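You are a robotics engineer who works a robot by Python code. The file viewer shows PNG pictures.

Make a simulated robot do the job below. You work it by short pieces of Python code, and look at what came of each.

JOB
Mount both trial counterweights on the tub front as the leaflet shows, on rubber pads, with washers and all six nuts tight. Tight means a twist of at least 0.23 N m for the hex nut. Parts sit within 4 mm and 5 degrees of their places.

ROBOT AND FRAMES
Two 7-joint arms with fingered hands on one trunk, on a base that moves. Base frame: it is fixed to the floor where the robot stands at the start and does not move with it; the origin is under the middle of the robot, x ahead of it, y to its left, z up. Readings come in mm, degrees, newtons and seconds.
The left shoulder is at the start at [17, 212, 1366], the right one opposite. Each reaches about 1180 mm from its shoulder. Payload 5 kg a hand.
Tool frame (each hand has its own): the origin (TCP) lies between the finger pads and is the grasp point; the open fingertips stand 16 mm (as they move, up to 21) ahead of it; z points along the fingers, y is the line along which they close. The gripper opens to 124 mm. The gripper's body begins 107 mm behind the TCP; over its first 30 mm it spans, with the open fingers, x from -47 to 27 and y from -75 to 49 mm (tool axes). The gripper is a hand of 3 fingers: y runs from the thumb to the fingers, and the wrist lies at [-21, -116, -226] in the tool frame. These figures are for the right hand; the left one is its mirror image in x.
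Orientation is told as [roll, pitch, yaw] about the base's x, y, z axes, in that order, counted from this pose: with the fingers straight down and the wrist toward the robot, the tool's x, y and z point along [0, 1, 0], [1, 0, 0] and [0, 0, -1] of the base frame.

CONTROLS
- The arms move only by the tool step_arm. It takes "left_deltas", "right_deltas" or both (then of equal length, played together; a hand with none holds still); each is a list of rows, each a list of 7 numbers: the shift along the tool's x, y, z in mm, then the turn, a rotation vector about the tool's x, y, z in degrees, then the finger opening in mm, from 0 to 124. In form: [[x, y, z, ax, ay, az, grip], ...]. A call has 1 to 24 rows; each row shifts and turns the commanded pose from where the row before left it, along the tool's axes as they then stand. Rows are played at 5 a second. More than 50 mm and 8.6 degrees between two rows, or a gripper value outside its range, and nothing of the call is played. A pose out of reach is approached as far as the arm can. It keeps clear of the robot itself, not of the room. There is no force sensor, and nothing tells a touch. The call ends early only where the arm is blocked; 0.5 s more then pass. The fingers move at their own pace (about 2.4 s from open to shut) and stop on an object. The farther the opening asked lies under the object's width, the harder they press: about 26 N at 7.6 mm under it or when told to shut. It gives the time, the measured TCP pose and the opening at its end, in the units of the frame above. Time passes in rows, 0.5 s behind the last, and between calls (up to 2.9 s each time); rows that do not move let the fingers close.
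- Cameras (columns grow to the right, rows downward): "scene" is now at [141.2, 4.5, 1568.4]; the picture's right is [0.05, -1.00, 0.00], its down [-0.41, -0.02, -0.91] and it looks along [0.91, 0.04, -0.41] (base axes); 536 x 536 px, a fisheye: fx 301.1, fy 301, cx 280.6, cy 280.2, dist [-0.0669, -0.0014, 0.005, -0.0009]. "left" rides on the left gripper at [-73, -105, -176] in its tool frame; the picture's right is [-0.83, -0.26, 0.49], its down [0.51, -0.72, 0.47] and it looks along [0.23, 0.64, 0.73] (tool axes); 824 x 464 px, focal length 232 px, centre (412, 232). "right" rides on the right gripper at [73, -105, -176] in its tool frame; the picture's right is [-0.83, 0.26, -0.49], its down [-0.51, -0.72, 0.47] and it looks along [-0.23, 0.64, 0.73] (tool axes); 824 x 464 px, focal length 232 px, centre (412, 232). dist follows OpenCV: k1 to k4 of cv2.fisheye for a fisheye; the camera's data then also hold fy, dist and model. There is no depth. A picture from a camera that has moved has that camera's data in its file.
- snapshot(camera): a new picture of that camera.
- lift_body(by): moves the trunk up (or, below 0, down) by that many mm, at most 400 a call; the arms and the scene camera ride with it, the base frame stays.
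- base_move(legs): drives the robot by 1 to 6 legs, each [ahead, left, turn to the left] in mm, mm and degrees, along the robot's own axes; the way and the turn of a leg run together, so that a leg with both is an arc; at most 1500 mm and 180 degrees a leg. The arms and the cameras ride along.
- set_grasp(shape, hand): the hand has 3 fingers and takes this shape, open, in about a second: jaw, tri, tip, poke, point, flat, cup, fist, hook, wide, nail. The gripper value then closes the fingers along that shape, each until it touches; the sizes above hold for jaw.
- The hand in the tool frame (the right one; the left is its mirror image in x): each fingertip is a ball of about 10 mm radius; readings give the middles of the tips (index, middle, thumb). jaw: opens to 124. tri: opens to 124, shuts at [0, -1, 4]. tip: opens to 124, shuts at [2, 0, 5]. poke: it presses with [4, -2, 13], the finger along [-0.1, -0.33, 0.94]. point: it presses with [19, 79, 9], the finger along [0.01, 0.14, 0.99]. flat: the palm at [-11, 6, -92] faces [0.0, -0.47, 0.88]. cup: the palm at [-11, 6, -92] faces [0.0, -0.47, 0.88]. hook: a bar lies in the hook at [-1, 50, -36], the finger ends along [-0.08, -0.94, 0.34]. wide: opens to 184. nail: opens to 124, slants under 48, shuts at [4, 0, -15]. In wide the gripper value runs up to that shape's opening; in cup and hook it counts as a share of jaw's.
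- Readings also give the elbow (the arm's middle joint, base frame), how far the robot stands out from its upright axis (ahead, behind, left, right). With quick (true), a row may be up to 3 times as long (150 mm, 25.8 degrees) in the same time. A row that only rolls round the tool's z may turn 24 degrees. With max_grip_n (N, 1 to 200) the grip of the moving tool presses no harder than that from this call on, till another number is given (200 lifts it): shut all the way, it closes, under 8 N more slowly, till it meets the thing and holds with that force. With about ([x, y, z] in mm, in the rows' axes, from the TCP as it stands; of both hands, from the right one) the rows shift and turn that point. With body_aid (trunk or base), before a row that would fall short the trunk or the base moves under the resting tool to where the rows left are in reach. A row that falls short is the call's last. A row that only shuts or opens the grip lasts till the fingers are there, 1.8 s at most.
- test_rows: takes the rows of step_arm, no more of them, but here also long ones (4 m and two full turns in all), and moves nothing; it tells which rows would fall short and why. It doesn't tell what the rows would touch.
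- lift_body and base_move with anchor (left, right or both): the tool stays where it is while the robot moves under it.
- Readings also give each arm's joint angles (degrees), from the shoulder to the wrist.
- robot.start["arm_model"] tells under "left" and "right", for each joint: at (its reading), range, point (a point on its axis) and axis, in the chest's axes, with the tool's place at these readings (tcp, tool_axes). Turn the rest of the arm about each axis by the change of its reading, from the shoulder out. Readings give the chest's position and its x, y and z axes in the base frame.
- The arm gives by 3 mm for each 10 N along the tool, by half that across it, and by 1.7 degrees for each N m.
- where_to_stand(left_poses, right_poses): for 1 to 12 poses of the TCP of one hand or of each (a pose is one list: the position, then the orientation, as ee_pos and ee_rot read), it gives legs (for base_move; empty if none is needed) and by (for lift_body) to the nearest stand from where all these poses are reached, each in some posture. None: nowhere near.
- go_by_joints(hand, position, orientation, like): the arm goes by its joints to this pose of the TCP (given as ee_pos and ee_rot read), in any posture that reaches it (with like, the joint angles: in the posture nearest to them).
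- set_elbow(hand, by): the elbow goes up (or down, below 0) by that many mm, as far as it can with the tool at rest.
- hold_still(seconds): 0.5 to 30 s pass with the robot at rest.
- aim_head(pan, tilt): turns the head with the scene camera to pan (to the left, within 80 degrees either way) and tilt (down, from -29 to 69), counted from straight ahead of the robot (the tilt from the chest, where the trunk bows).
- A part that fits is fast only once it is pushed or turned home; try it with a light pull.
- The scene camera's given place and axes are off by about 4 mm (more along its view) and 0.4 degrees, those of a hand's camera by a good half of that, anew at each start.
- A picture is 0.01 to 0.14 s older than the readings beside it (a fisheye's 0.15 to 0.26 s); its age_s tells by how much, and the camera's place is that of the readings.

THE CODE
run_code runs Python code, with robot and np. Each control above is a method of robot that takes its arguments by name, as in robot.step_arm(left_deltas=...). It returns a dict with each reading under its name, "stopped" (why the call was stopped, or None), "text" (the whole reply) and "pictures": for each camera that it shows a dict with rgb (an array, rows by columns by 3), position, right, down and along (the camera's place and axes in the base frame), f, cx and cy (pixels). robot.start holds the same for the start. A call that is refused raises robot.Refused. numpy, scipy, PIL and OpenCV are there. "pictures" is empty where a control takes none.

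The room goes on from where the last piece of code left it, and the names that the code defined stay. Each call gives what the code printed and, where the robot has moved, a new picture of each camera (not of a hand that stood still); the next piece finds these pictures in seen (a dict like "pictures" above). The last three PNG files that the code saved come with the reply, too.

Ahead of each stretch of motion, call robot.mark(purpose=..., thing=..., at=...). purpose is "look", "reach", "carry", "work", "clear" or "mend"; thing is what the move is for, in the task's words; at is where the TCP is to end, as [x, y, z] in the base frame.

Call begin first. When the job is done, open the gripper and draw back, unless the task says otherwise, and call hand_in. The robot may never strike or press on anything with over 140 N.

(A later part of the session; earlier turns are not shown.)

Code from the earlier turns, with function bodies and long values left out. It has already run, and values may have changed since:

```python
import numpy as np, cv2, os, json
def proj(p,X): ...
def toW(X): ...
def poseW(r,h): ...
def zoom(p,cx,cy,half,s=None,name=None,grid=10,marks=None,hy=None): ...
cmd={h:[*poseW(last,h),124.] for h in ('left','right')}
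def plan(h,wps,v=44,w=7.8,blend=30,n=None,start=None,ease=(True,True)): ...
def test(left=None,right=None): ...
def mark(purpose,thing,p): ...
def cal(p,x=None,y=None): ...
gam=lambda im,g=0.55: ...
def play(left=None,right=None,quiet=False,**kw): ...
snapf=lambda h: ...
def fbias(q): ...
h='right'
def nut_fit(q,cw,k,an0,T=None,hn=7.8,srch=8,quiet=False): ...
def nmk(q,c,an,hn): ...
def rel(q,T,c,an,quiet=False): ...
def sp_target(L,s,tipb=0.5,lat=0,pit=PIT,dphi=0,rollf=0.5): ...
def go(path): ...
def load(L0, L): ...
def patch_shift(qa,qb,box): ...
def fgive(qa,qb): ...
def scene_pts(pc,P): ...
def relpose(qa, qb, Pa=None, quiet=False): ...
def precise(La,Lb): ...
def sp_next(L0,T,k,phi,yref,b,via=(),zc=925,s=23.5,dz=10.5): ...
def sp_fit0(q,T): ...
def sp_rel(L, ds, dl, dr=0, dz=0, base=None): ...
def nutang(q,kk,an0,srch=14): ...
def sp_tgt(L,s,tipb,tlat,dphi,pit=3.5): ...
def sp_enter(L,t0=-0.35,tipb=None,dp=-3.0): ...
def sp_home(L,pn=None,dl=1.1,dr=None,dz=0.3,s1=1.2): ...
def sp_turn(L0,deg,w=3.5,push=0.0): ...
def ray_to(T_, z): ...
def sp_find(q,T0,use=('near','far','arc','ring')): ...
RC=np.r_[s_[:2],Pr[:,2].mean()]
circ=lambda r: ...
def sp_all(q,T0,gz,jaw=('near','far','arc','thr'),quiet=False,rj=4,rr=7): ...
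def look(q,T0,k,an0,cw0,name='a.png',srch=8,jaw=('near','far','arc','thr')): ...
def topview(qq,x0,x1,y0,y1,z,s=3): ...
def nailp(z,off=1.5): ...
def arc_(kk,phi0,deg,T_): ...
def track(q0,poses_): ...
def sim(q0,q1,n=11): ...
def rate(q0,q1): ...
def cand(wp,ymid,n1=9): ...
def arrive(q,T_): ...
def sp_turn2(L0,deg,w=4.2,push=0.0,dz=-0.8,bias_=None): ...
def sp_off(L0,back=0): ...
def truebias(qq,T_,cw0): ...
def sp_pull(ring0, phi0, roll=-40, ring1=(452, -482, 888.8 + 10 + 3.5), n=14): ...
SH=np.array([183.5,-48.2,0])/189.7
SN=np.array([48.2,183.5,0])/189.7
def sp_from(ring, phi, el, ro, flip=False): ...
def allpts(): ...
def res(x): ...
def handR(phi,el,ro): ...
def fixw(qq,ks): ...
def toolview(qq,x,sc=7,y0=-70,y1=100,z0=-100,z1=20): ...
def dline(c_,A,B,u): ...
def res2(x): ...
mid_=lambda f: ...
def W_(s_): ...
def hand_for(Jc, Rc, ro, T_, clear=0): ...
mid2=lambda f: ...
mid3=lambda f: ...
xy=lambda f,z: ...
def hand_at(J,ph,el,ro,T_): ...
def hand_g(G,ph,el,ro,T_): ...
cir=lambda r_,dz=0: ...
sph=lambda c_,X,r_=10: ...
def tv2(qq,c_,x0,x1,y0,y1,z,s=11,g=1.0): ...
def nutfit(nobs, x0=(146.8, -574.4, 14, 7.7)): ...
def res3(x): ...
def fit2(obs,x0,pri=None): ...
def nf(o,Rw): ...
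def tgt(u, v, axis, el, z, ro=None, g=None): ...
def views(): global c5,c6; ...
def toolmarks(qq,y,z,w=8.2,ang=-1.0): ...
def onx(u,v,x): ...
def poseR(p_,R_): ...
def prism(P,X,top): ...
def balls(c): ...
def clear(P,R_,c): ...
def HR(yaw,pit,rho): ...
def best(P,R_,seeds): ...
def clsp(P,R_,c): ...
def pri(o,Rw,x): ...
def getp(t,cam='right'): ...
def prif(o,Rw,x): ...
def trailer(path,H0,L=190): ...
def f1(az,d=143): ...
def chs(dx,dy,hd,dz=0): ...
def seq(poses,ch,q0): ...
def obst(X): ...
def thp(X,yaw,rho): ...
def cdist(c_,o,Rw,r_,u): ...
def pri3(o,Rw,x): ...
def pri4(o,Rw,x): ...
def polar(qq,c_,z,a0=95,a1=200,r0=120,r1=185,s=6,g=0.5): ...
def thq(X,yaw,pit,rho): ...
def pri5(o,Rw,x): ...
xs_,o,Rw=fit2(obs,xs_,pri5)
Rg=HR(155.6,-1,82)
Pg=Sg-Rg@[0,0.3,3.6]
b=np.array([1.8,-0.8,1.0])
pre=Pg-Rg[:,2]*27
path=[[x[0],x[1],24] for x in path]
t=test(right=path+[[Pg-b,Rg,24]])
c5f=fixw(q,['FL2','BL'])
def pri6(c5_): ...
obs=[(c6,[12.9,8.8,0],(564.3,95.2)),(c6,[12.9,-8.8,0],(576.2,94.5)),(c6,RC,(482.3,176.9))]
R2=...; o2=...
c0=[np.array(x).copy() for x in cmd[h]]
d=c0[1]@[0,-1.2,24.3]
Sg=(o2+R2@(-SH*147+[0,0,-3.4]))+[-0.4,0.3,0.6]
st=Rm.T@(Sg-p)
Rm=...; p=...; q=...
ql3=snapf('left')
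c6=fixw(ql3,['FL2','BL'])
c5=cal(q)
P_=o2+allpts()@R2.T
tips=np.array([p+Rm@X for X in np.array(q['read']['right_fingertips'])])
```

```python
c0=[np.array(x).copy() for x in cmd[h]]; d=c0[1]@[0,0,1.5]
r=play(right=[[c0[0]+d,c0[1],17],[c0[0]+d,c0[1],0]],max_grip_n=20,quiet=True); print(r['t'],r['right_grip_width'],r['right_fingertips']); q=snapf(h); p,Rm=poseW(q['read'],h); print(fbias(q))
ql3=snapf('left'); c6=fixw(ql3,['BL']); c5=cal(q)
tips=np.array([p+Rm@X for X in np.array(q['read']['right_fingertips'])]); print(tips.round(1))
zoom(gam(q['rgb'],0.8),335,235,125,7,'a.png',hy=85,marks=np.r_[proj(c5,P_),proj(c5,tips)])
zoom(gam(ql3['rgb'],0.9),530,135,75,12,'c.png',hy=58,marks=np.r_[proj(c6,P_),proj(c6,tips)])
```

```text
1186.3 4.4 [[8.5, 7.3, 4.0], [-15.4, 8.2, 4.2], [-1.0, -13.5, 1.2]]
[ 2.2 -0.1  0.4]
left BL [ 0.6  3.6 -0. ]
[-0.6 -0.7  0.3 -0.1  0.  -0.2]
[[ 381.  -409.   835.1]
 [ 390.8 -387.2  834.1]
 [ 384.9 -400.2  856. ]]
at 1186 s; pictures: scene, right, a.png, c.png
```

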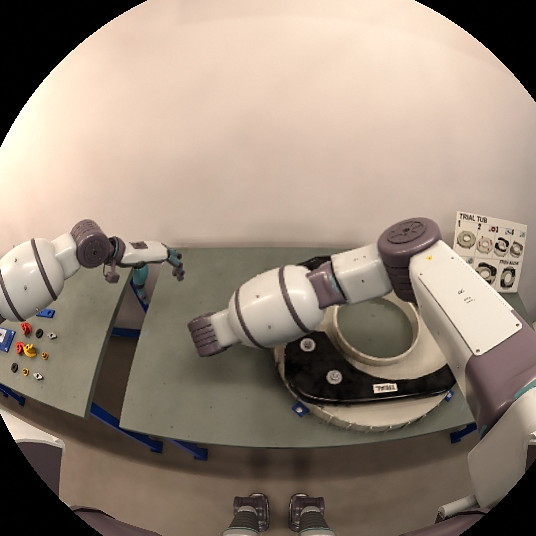

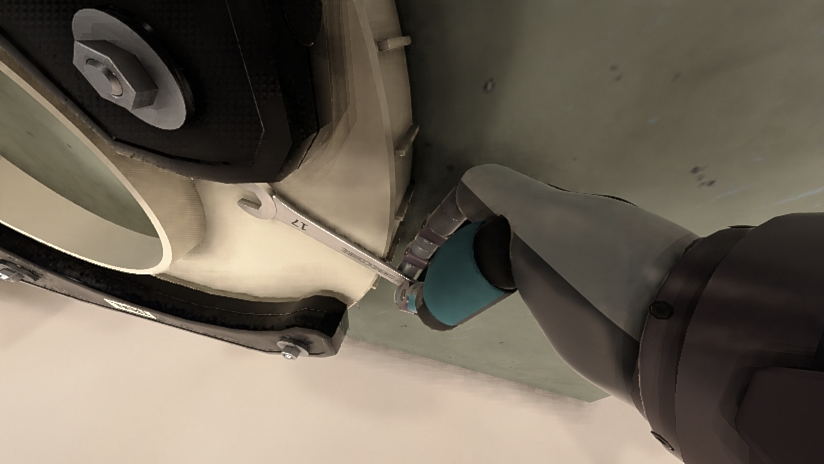

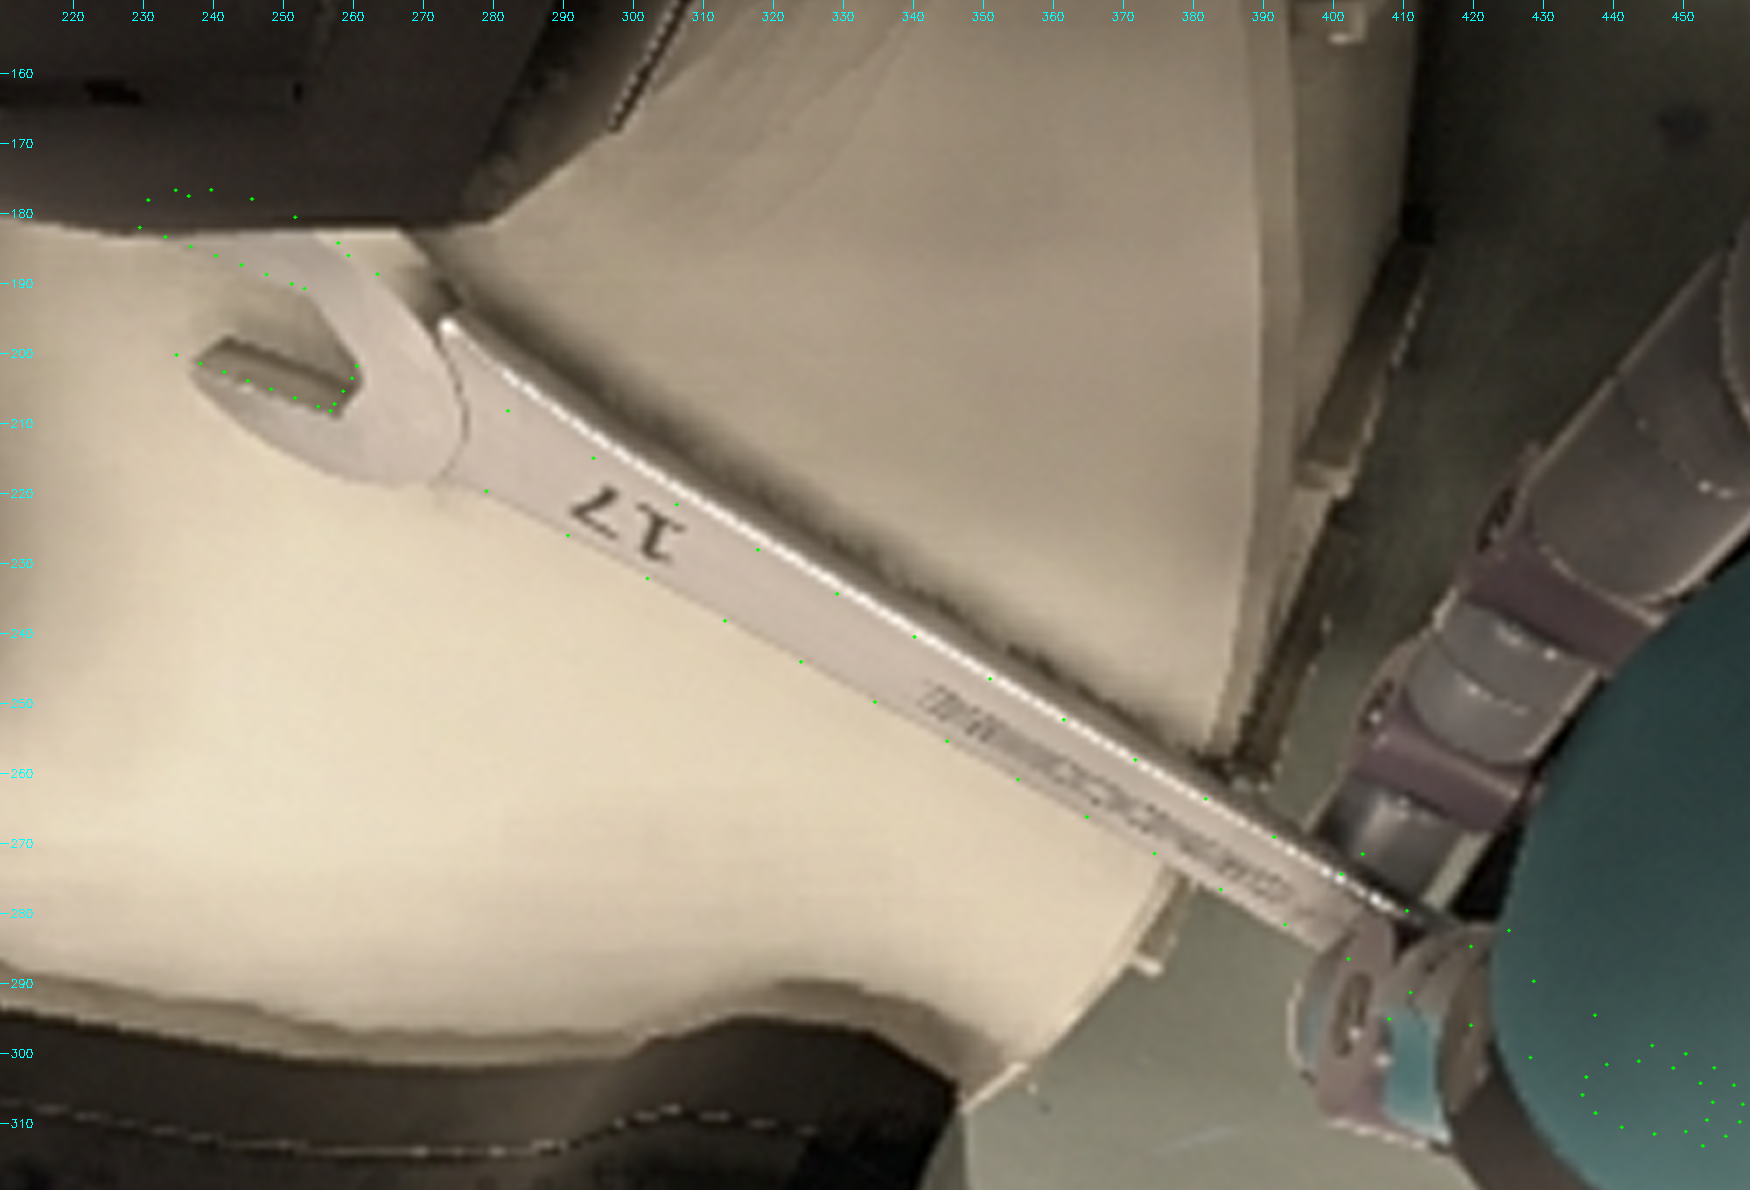

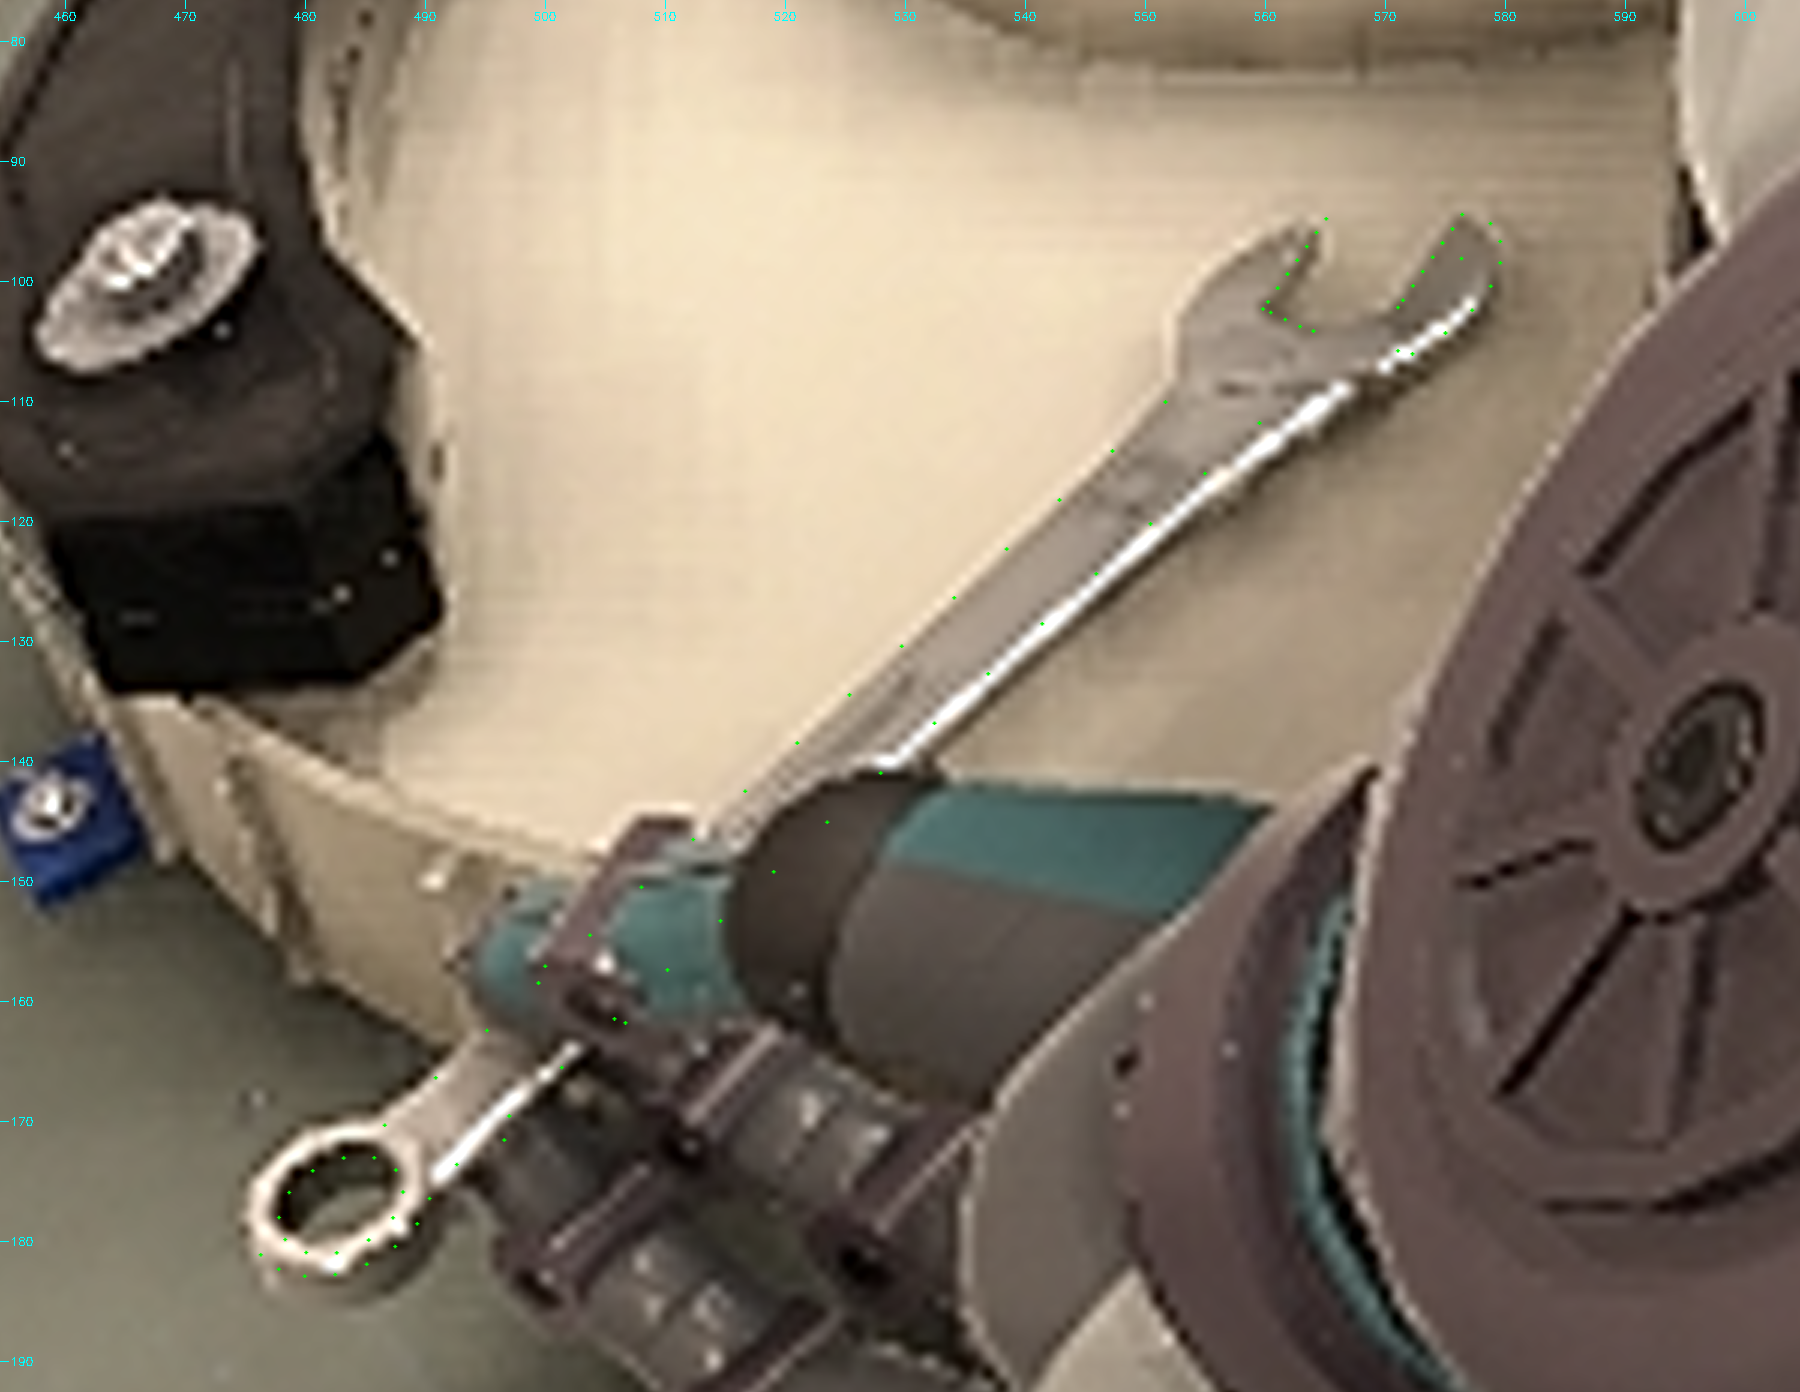

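```python
qG=q; c0=[np.array(x).copy() for x in cmd[h]]
mark('carry','spanner',c0[0]+[0,0,20])
q=go([[c0[0]+[0,0,dz],c0[1],0] for dz in (3,10,17,20)]); p,Rm=poseW(q['read'],h)
ql3=snapf('left'); c6=fixw(ql3,['BL']); c5=cal(q); P_=o2+allpts()@R2.T+[0,0,20]
tips=np.array([p+Rm@X for X in np.array(q['read']['right_fingertips'])]); print(tips.round(1))
zoom(gam(q['rgb'],0.8),325,230,110,8,'a.png',hy=75,marks=np.r_[proj(c5,P_),proj(c5,tips)])
zoom(gam(ql3['rgb'],0.9),535,128,75,12,'c.png',hy=58,marks=np.r_[proj(c6,P_),proj(c6,tips)])
```

```text
t 1187.5 yaw 162.7 g 4.5 [[8.4, 8.3, 4.2], [-13.8, 5.8, 3.1], [1.3, -13.7, 2.0]] bias [ 1.5 -1.   2.2] dyaw -5.6
left BL [ 0.8  3.3 -0. ]
[-0.6 -0.6  0.3 -0.1  0.  -0.2]
[[ 380.4 -409.8  855.8]
 [ 388.8 -389.2  858.4]
 [ 384.  -403.5  877.9]]
at 1188 s; pictures: scene, right, a.png, c.png
```

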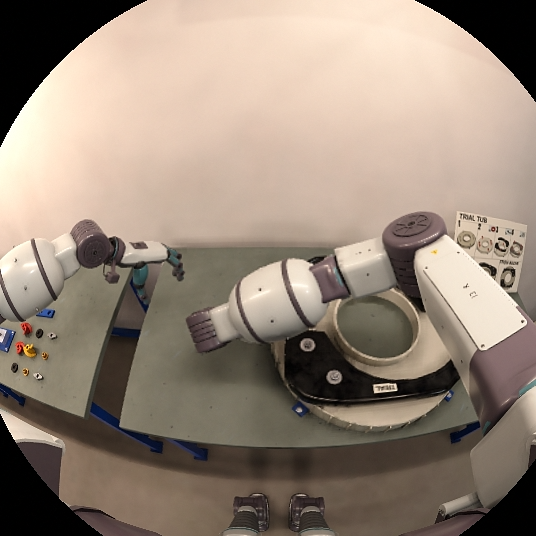

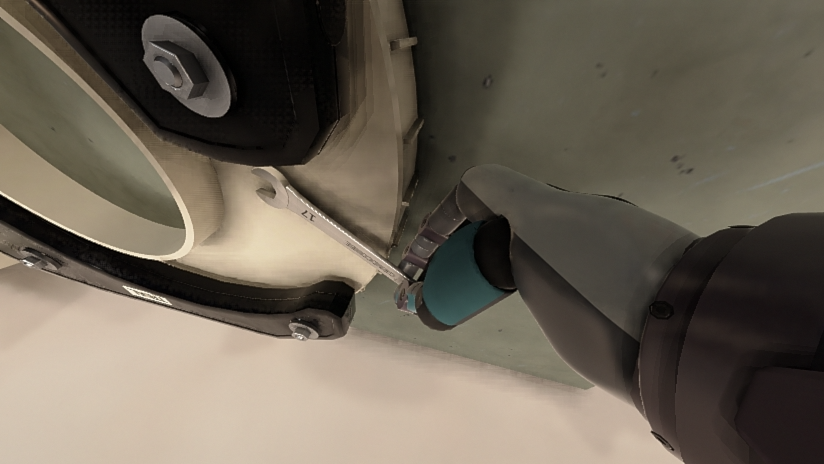

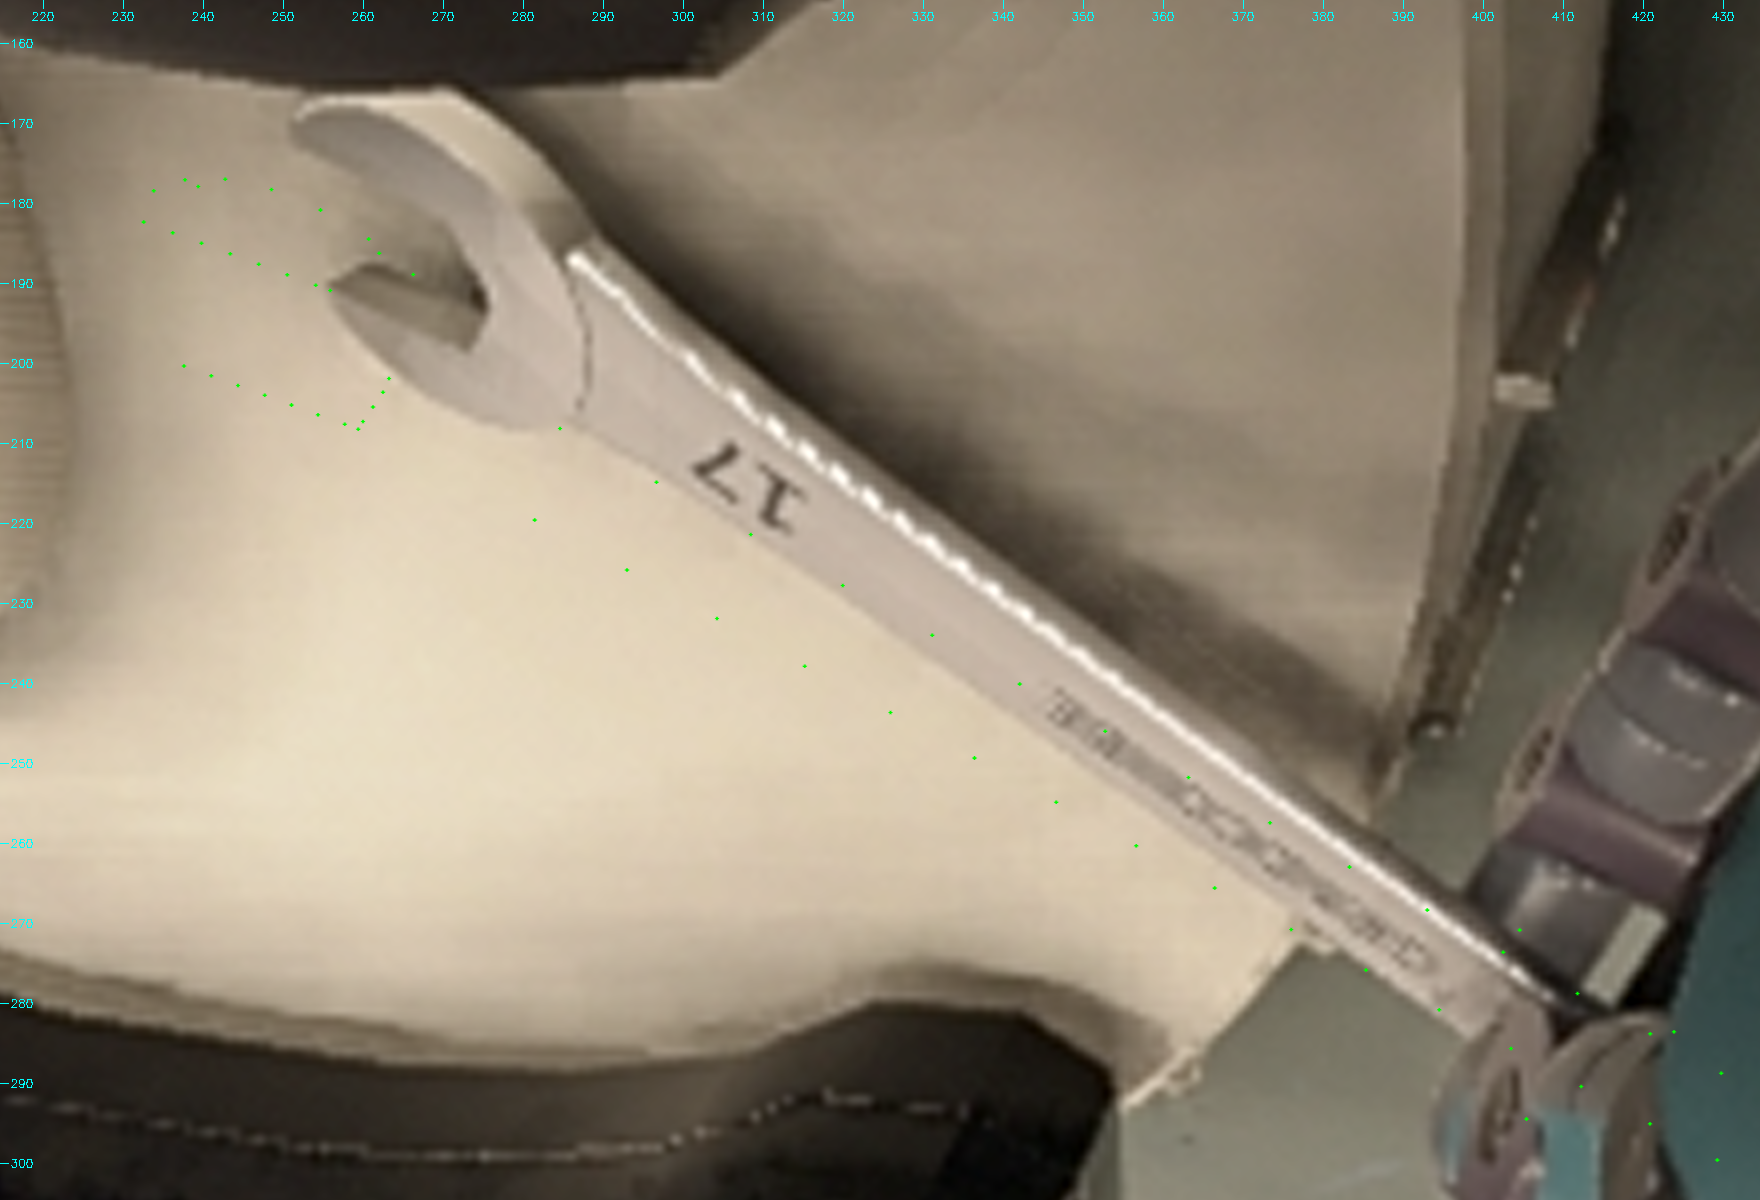

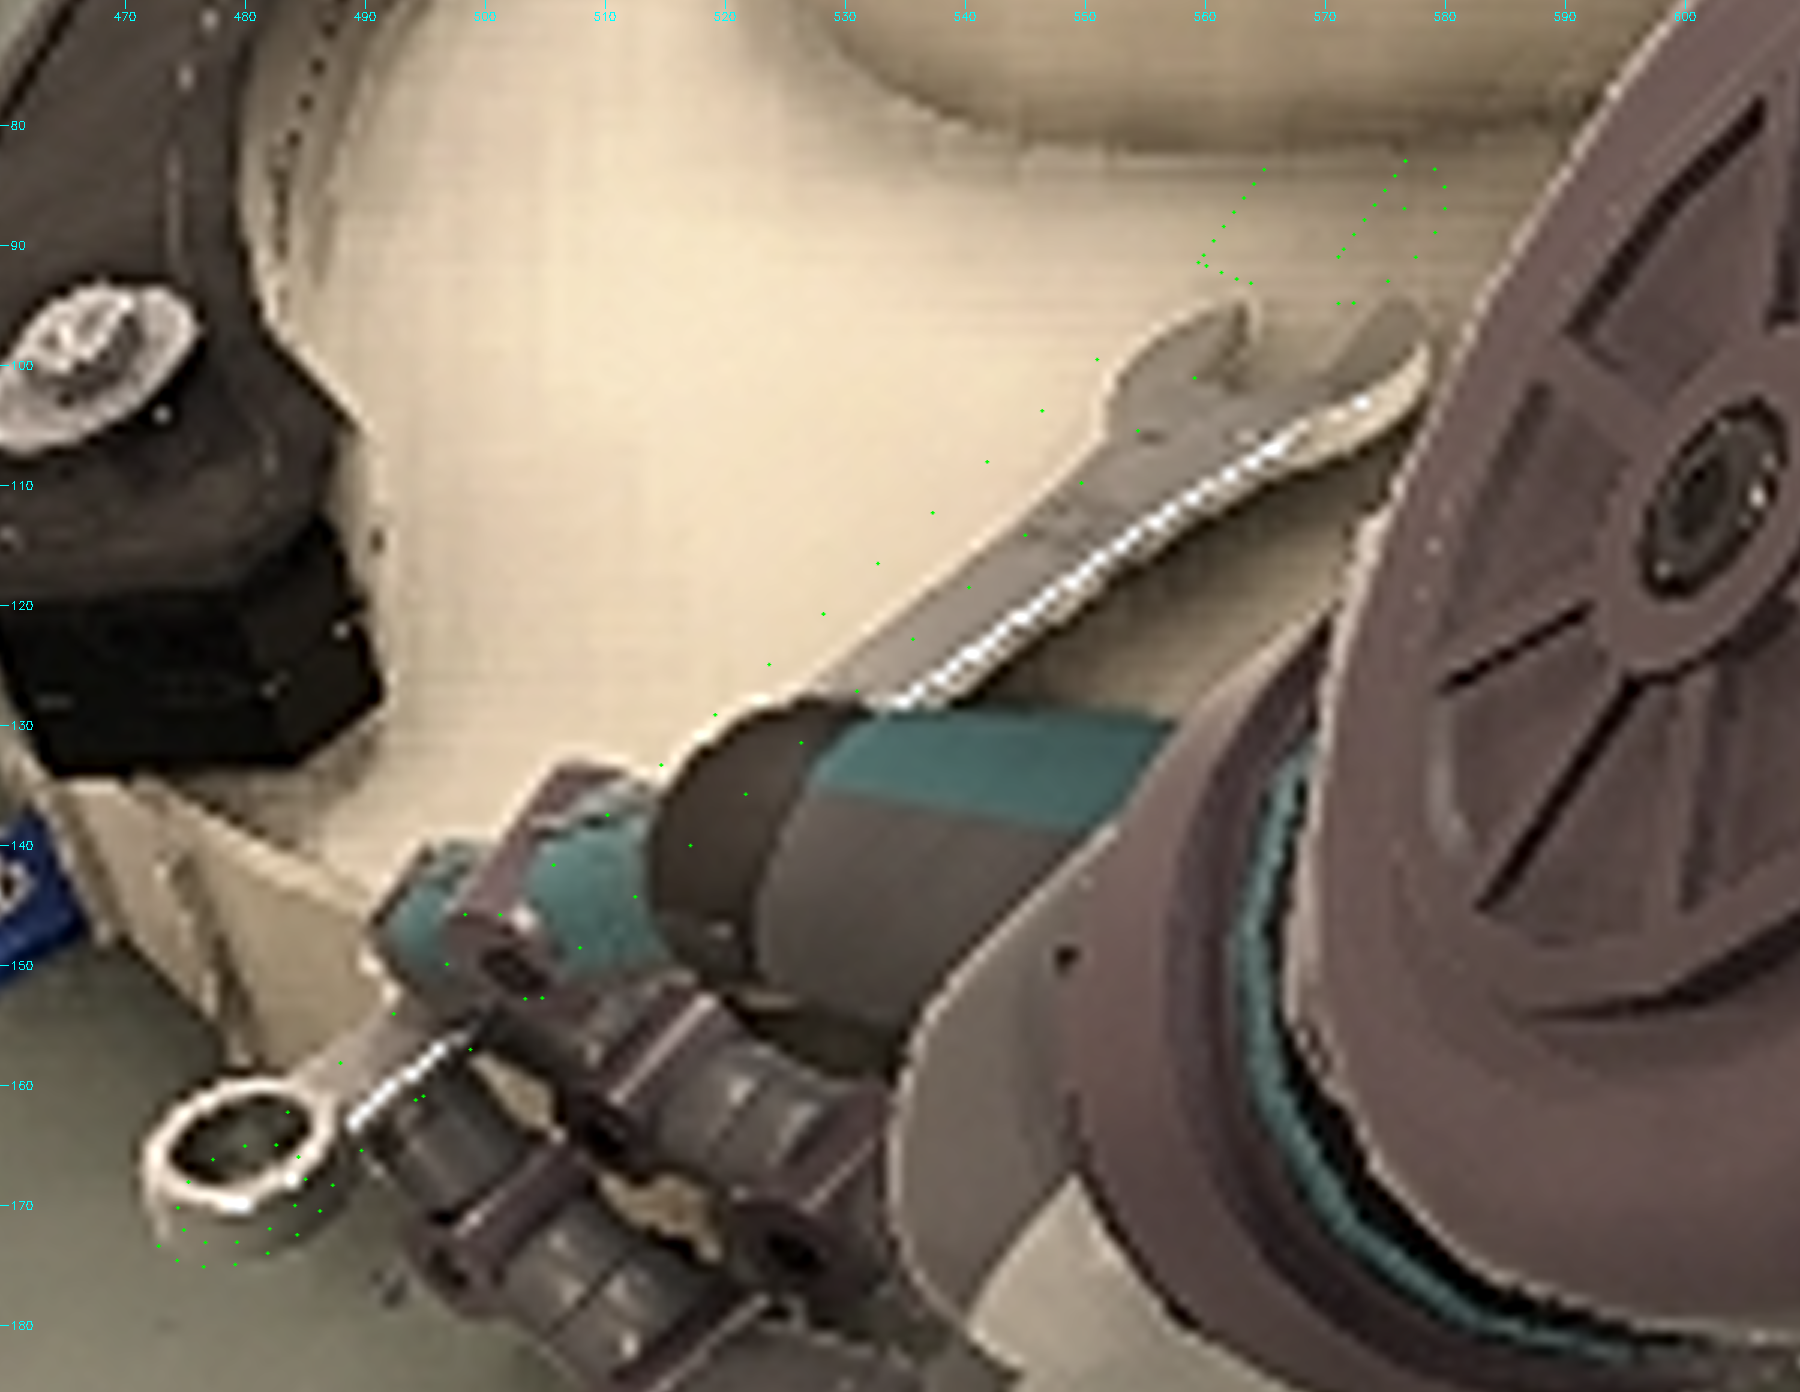

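```python
c0=[np.array(x).copy() for x in cmd[h]]
mark('carry','spanner',c0[0]+[0,0,4])
q=go([[c0[0]+[0,0,dz],HR(155.6,pt,82),0] for dz,pt in ((0.5,-3),(2,-8),(3.5,-13),(4,-15))]); p,Rm=poseW(q['read'],h)
ql3=snapf('left'); c6=fixw(ql3,['BL']); c5=cal(q)
tips=np.array([p+Rm@X for X in np.array(q['read']['right_fingertips'])]); print(tips.round(1))
zoom(gam(q['rgb'],0.8),335,220,110,8,'a.png',hy=80,marks=np.r_[proj(c5,tips)])
zoom(gam(ql3['rgb'],0.9),535,128,75,12,'c.png',hy=58,marks=np.r_[proj(c6,tips)])
```

```text
t 1188.8 yaw 217.1 g 4.5 [[8.4, 8.3, 4.2], [-13.8, 5.8, 3.1], [1.3, -13.7, 2.0]] bias [ 1.7 -1.2  1.1] dyaw 0.18
left BL [ 0.7  3.4 -0. ]
[-0.6 -0.6  0.3 -0.1  0.  -0.2]
[[ 379.7 -411.7  861. ]
 [ 388.2 -391.2  858.1]
 [ 385.5 -400.7  880.7]]
at 1189 s; pictures: scene, right, a.png, c.png
```

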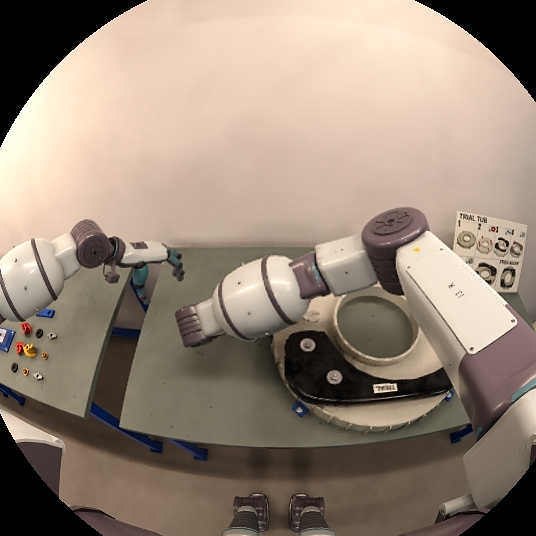

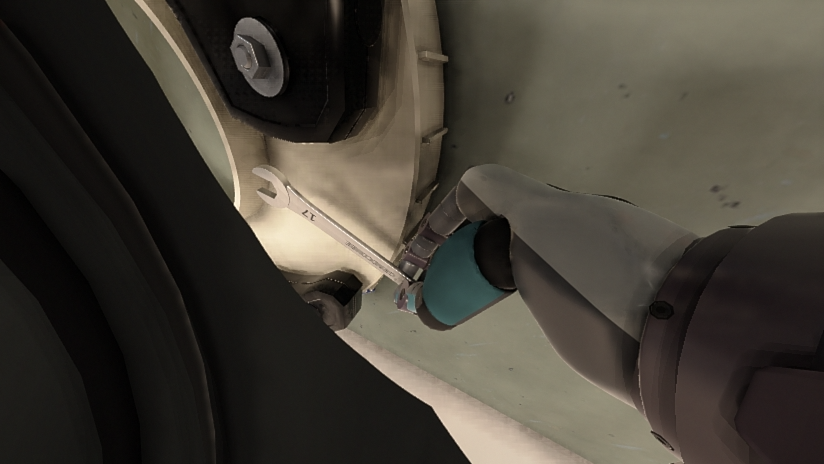

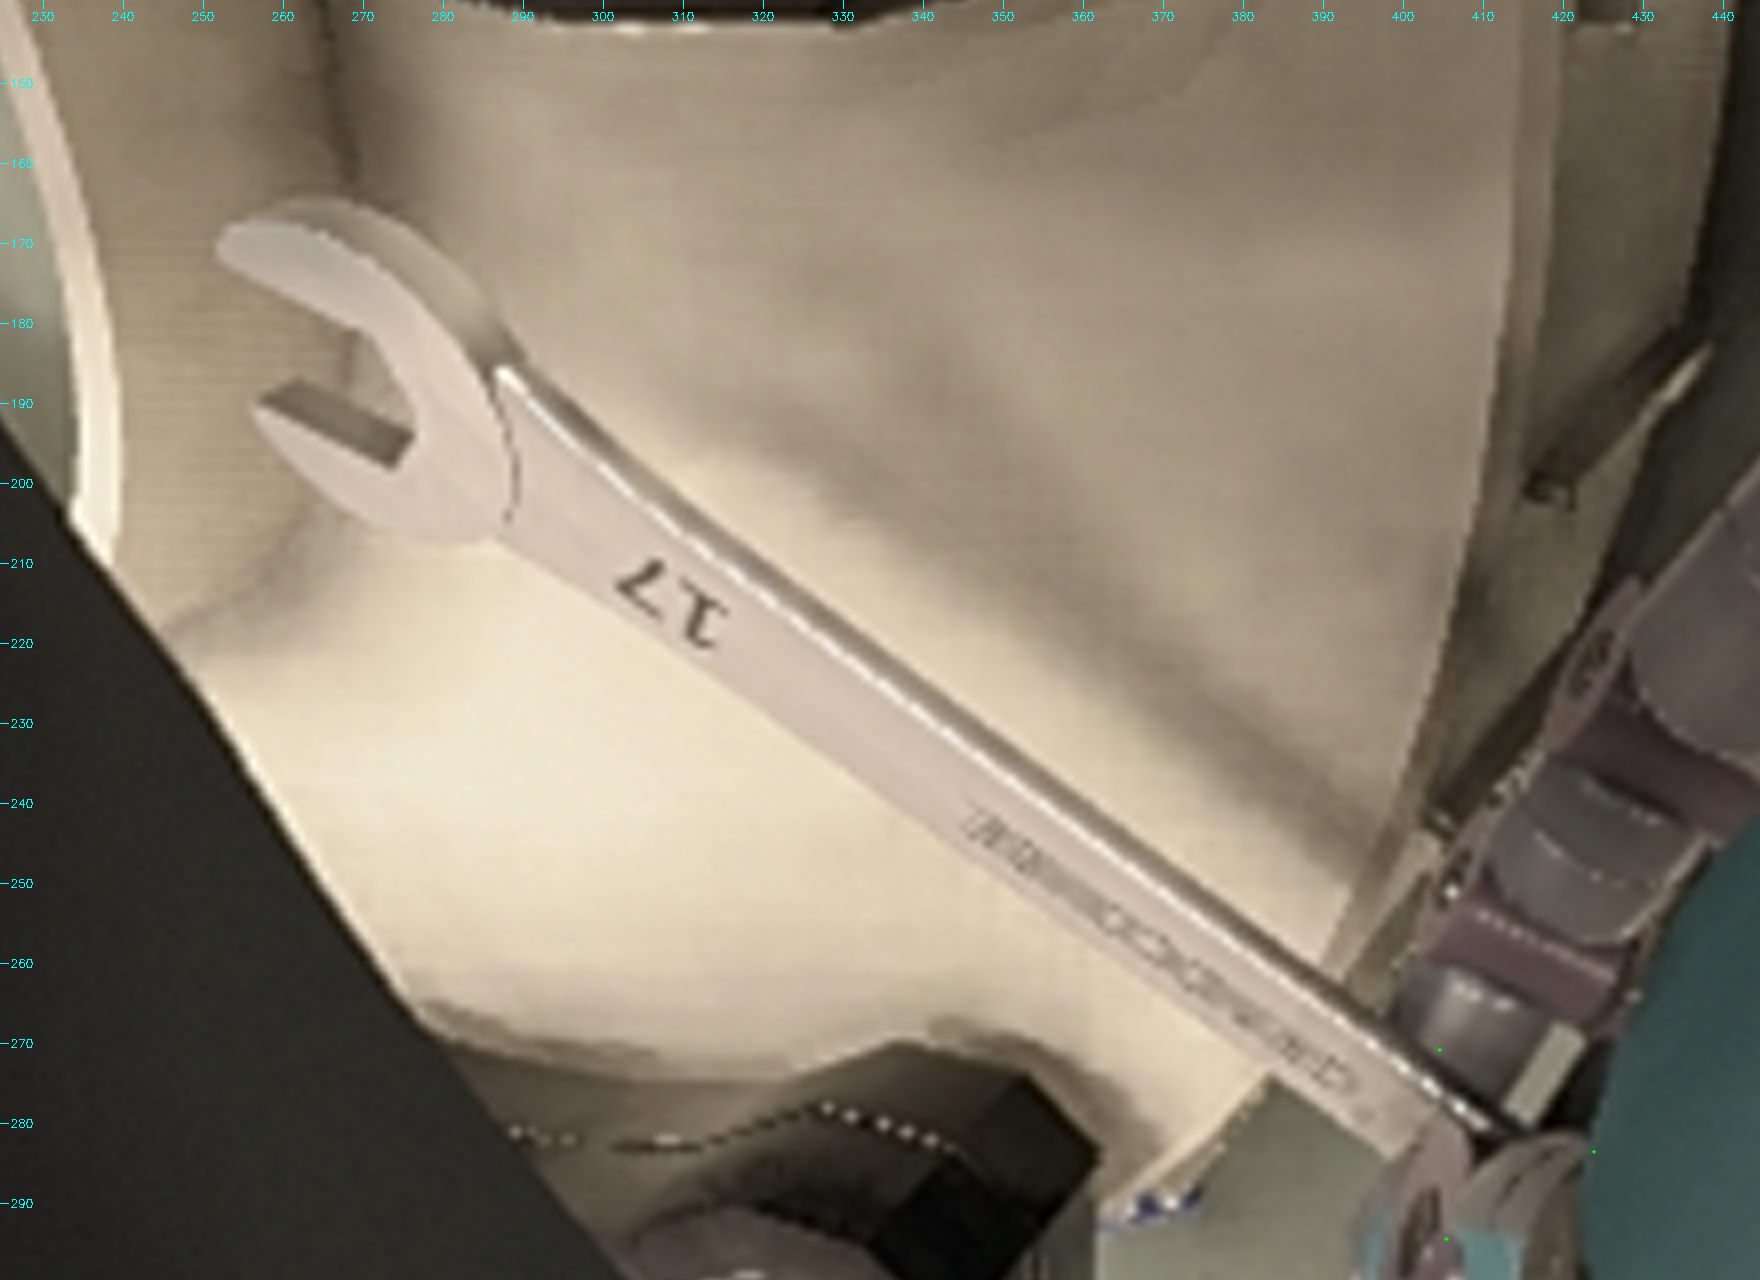

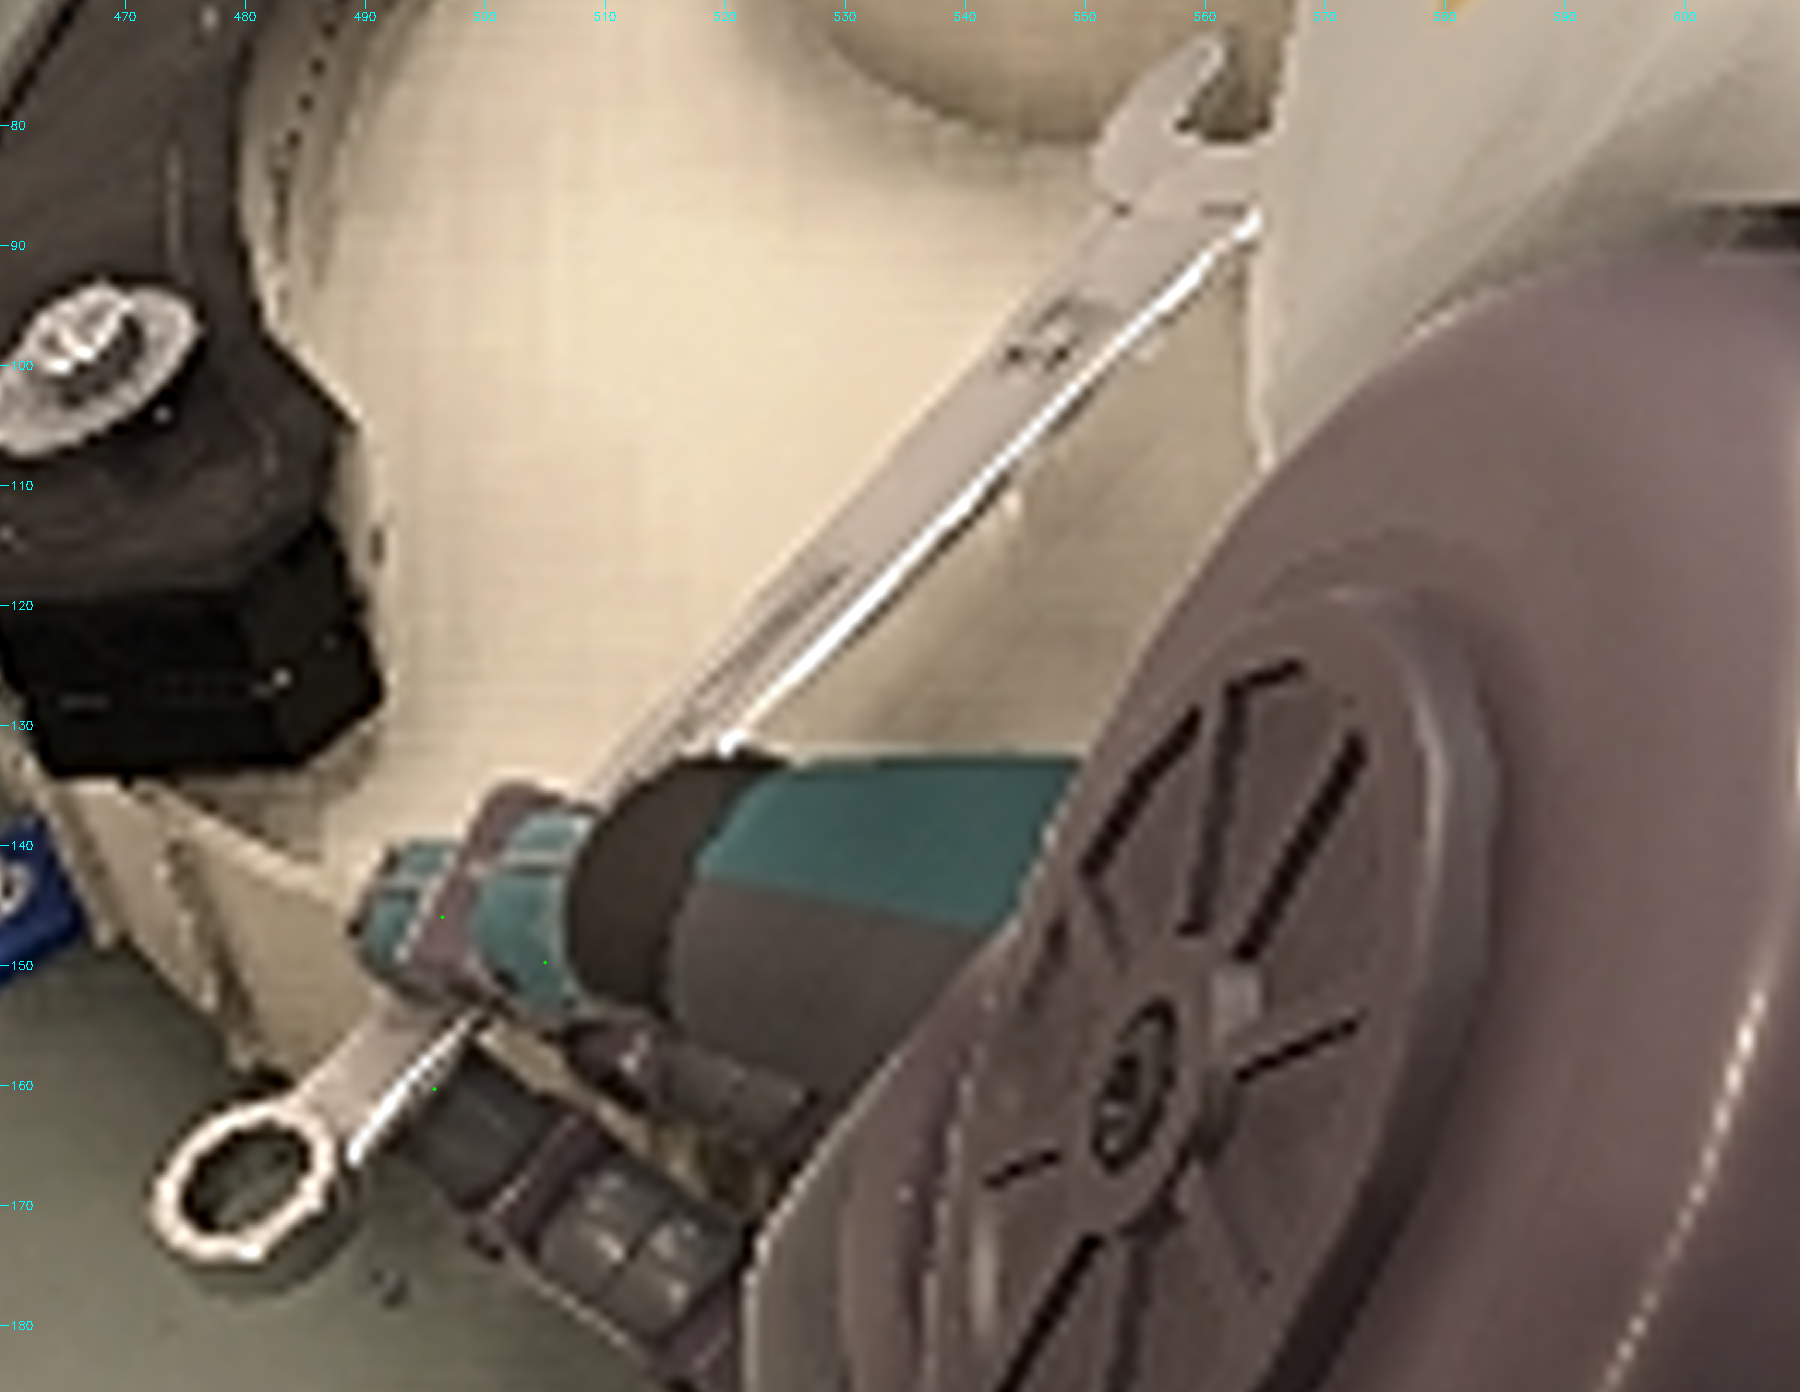

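```python
obs=[(c5,[12.9,-8.8,0],(251.7,171.5)),(c5,[12.9,8.8,0],(256,190)),(c5,[-4.9,-8.8,0],(270.3,181.3)),(c5,[-4.9,8.8,0],(274,198.3)),(c6,[12.9,8.8,0],(561.5,72.8)),(c6,[-4.9,8.8,0],(557.5,80)),(c6,RC,(480,168))]
def pri7(o,Rw,x):
    def L(sg,z,a=50,b=170): return o+Rw@(-SH*a+SN*sg*W_(a)+[0,0,z]),o+Rw@(-SH*b+SN*sg*W_(b)+[0,0,z])
    return [dline(c5,*L(-1,-1.5),(407,277.5)),dline(c5,*L(-1,-1.5),(350,237.3)),dline(c5,*L(1,-1.5),(395,282.5)),dline(c5,*L(1,-1.5),(350,250.3)),dline(c6,*L(-1,-1.8),(495,159)),dline(c6,*L(-1,-1.8),(535,116.3))]
x3,o3,R3=fit2(obs,np.r_[402,-363,870,246,-5,-5],pri7)
HO,HRr=Rm.T@(o3-p),Rm.T@R3
for a in (0,86,138,147,162): X=o3+R3@(-SH*a+[0,0,-3.4]); print(a,X.round(1),(Rm.T@(X-p)).round(1))
print(HRr.round(3),q['read']['right_joint angles'],toW(q['read']['right_elbow']).round())
P_=o3+allpts()@R3.T
zoom(gam(q['rgb'],0.8),335,220,110,8,'a.png',hy=80,marks=proj(c5,P_))
```

```text
[ 399.2 -362.7  871.2  247.8   -5.    -2.6] rms 0.6 jaw [ 327.7 -537.8  886.3] ring in tool [-40.9  -9.4  -0.8]
axis 262.5; origin u -184.6 v -1.6 z -12.5; far tip u -172.0 v -10.8 z -10.9; near tip u -188.6 v -16.7 z -12.1
0 [ 327.4 -538.   882.9] [146.2  20.3  10.2]
86 [ 359.8 -458.6  875.4] [61.4  6.9  5.2]
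138 [ 379.4 -410.7  870.9] [10.1 -1.2  2.2]
147 [ 382.8 -402.4  870.1] [ 1.2 -2.6  1.7]
162 [ 388.4 -388.5  868.8] [-13.6  -5.    0.8]
[[ 0.9 -0.3  0.2]
 [ 0.1 -0.1 -1. ]
 [ 0.3  0.9 -0.1]] [83.4, 2.4, -119.2, 89.1, 40.5, -96.5, -59.4] [ 218. -646. 1228.]
at 1189 s; pictures: a.png
```

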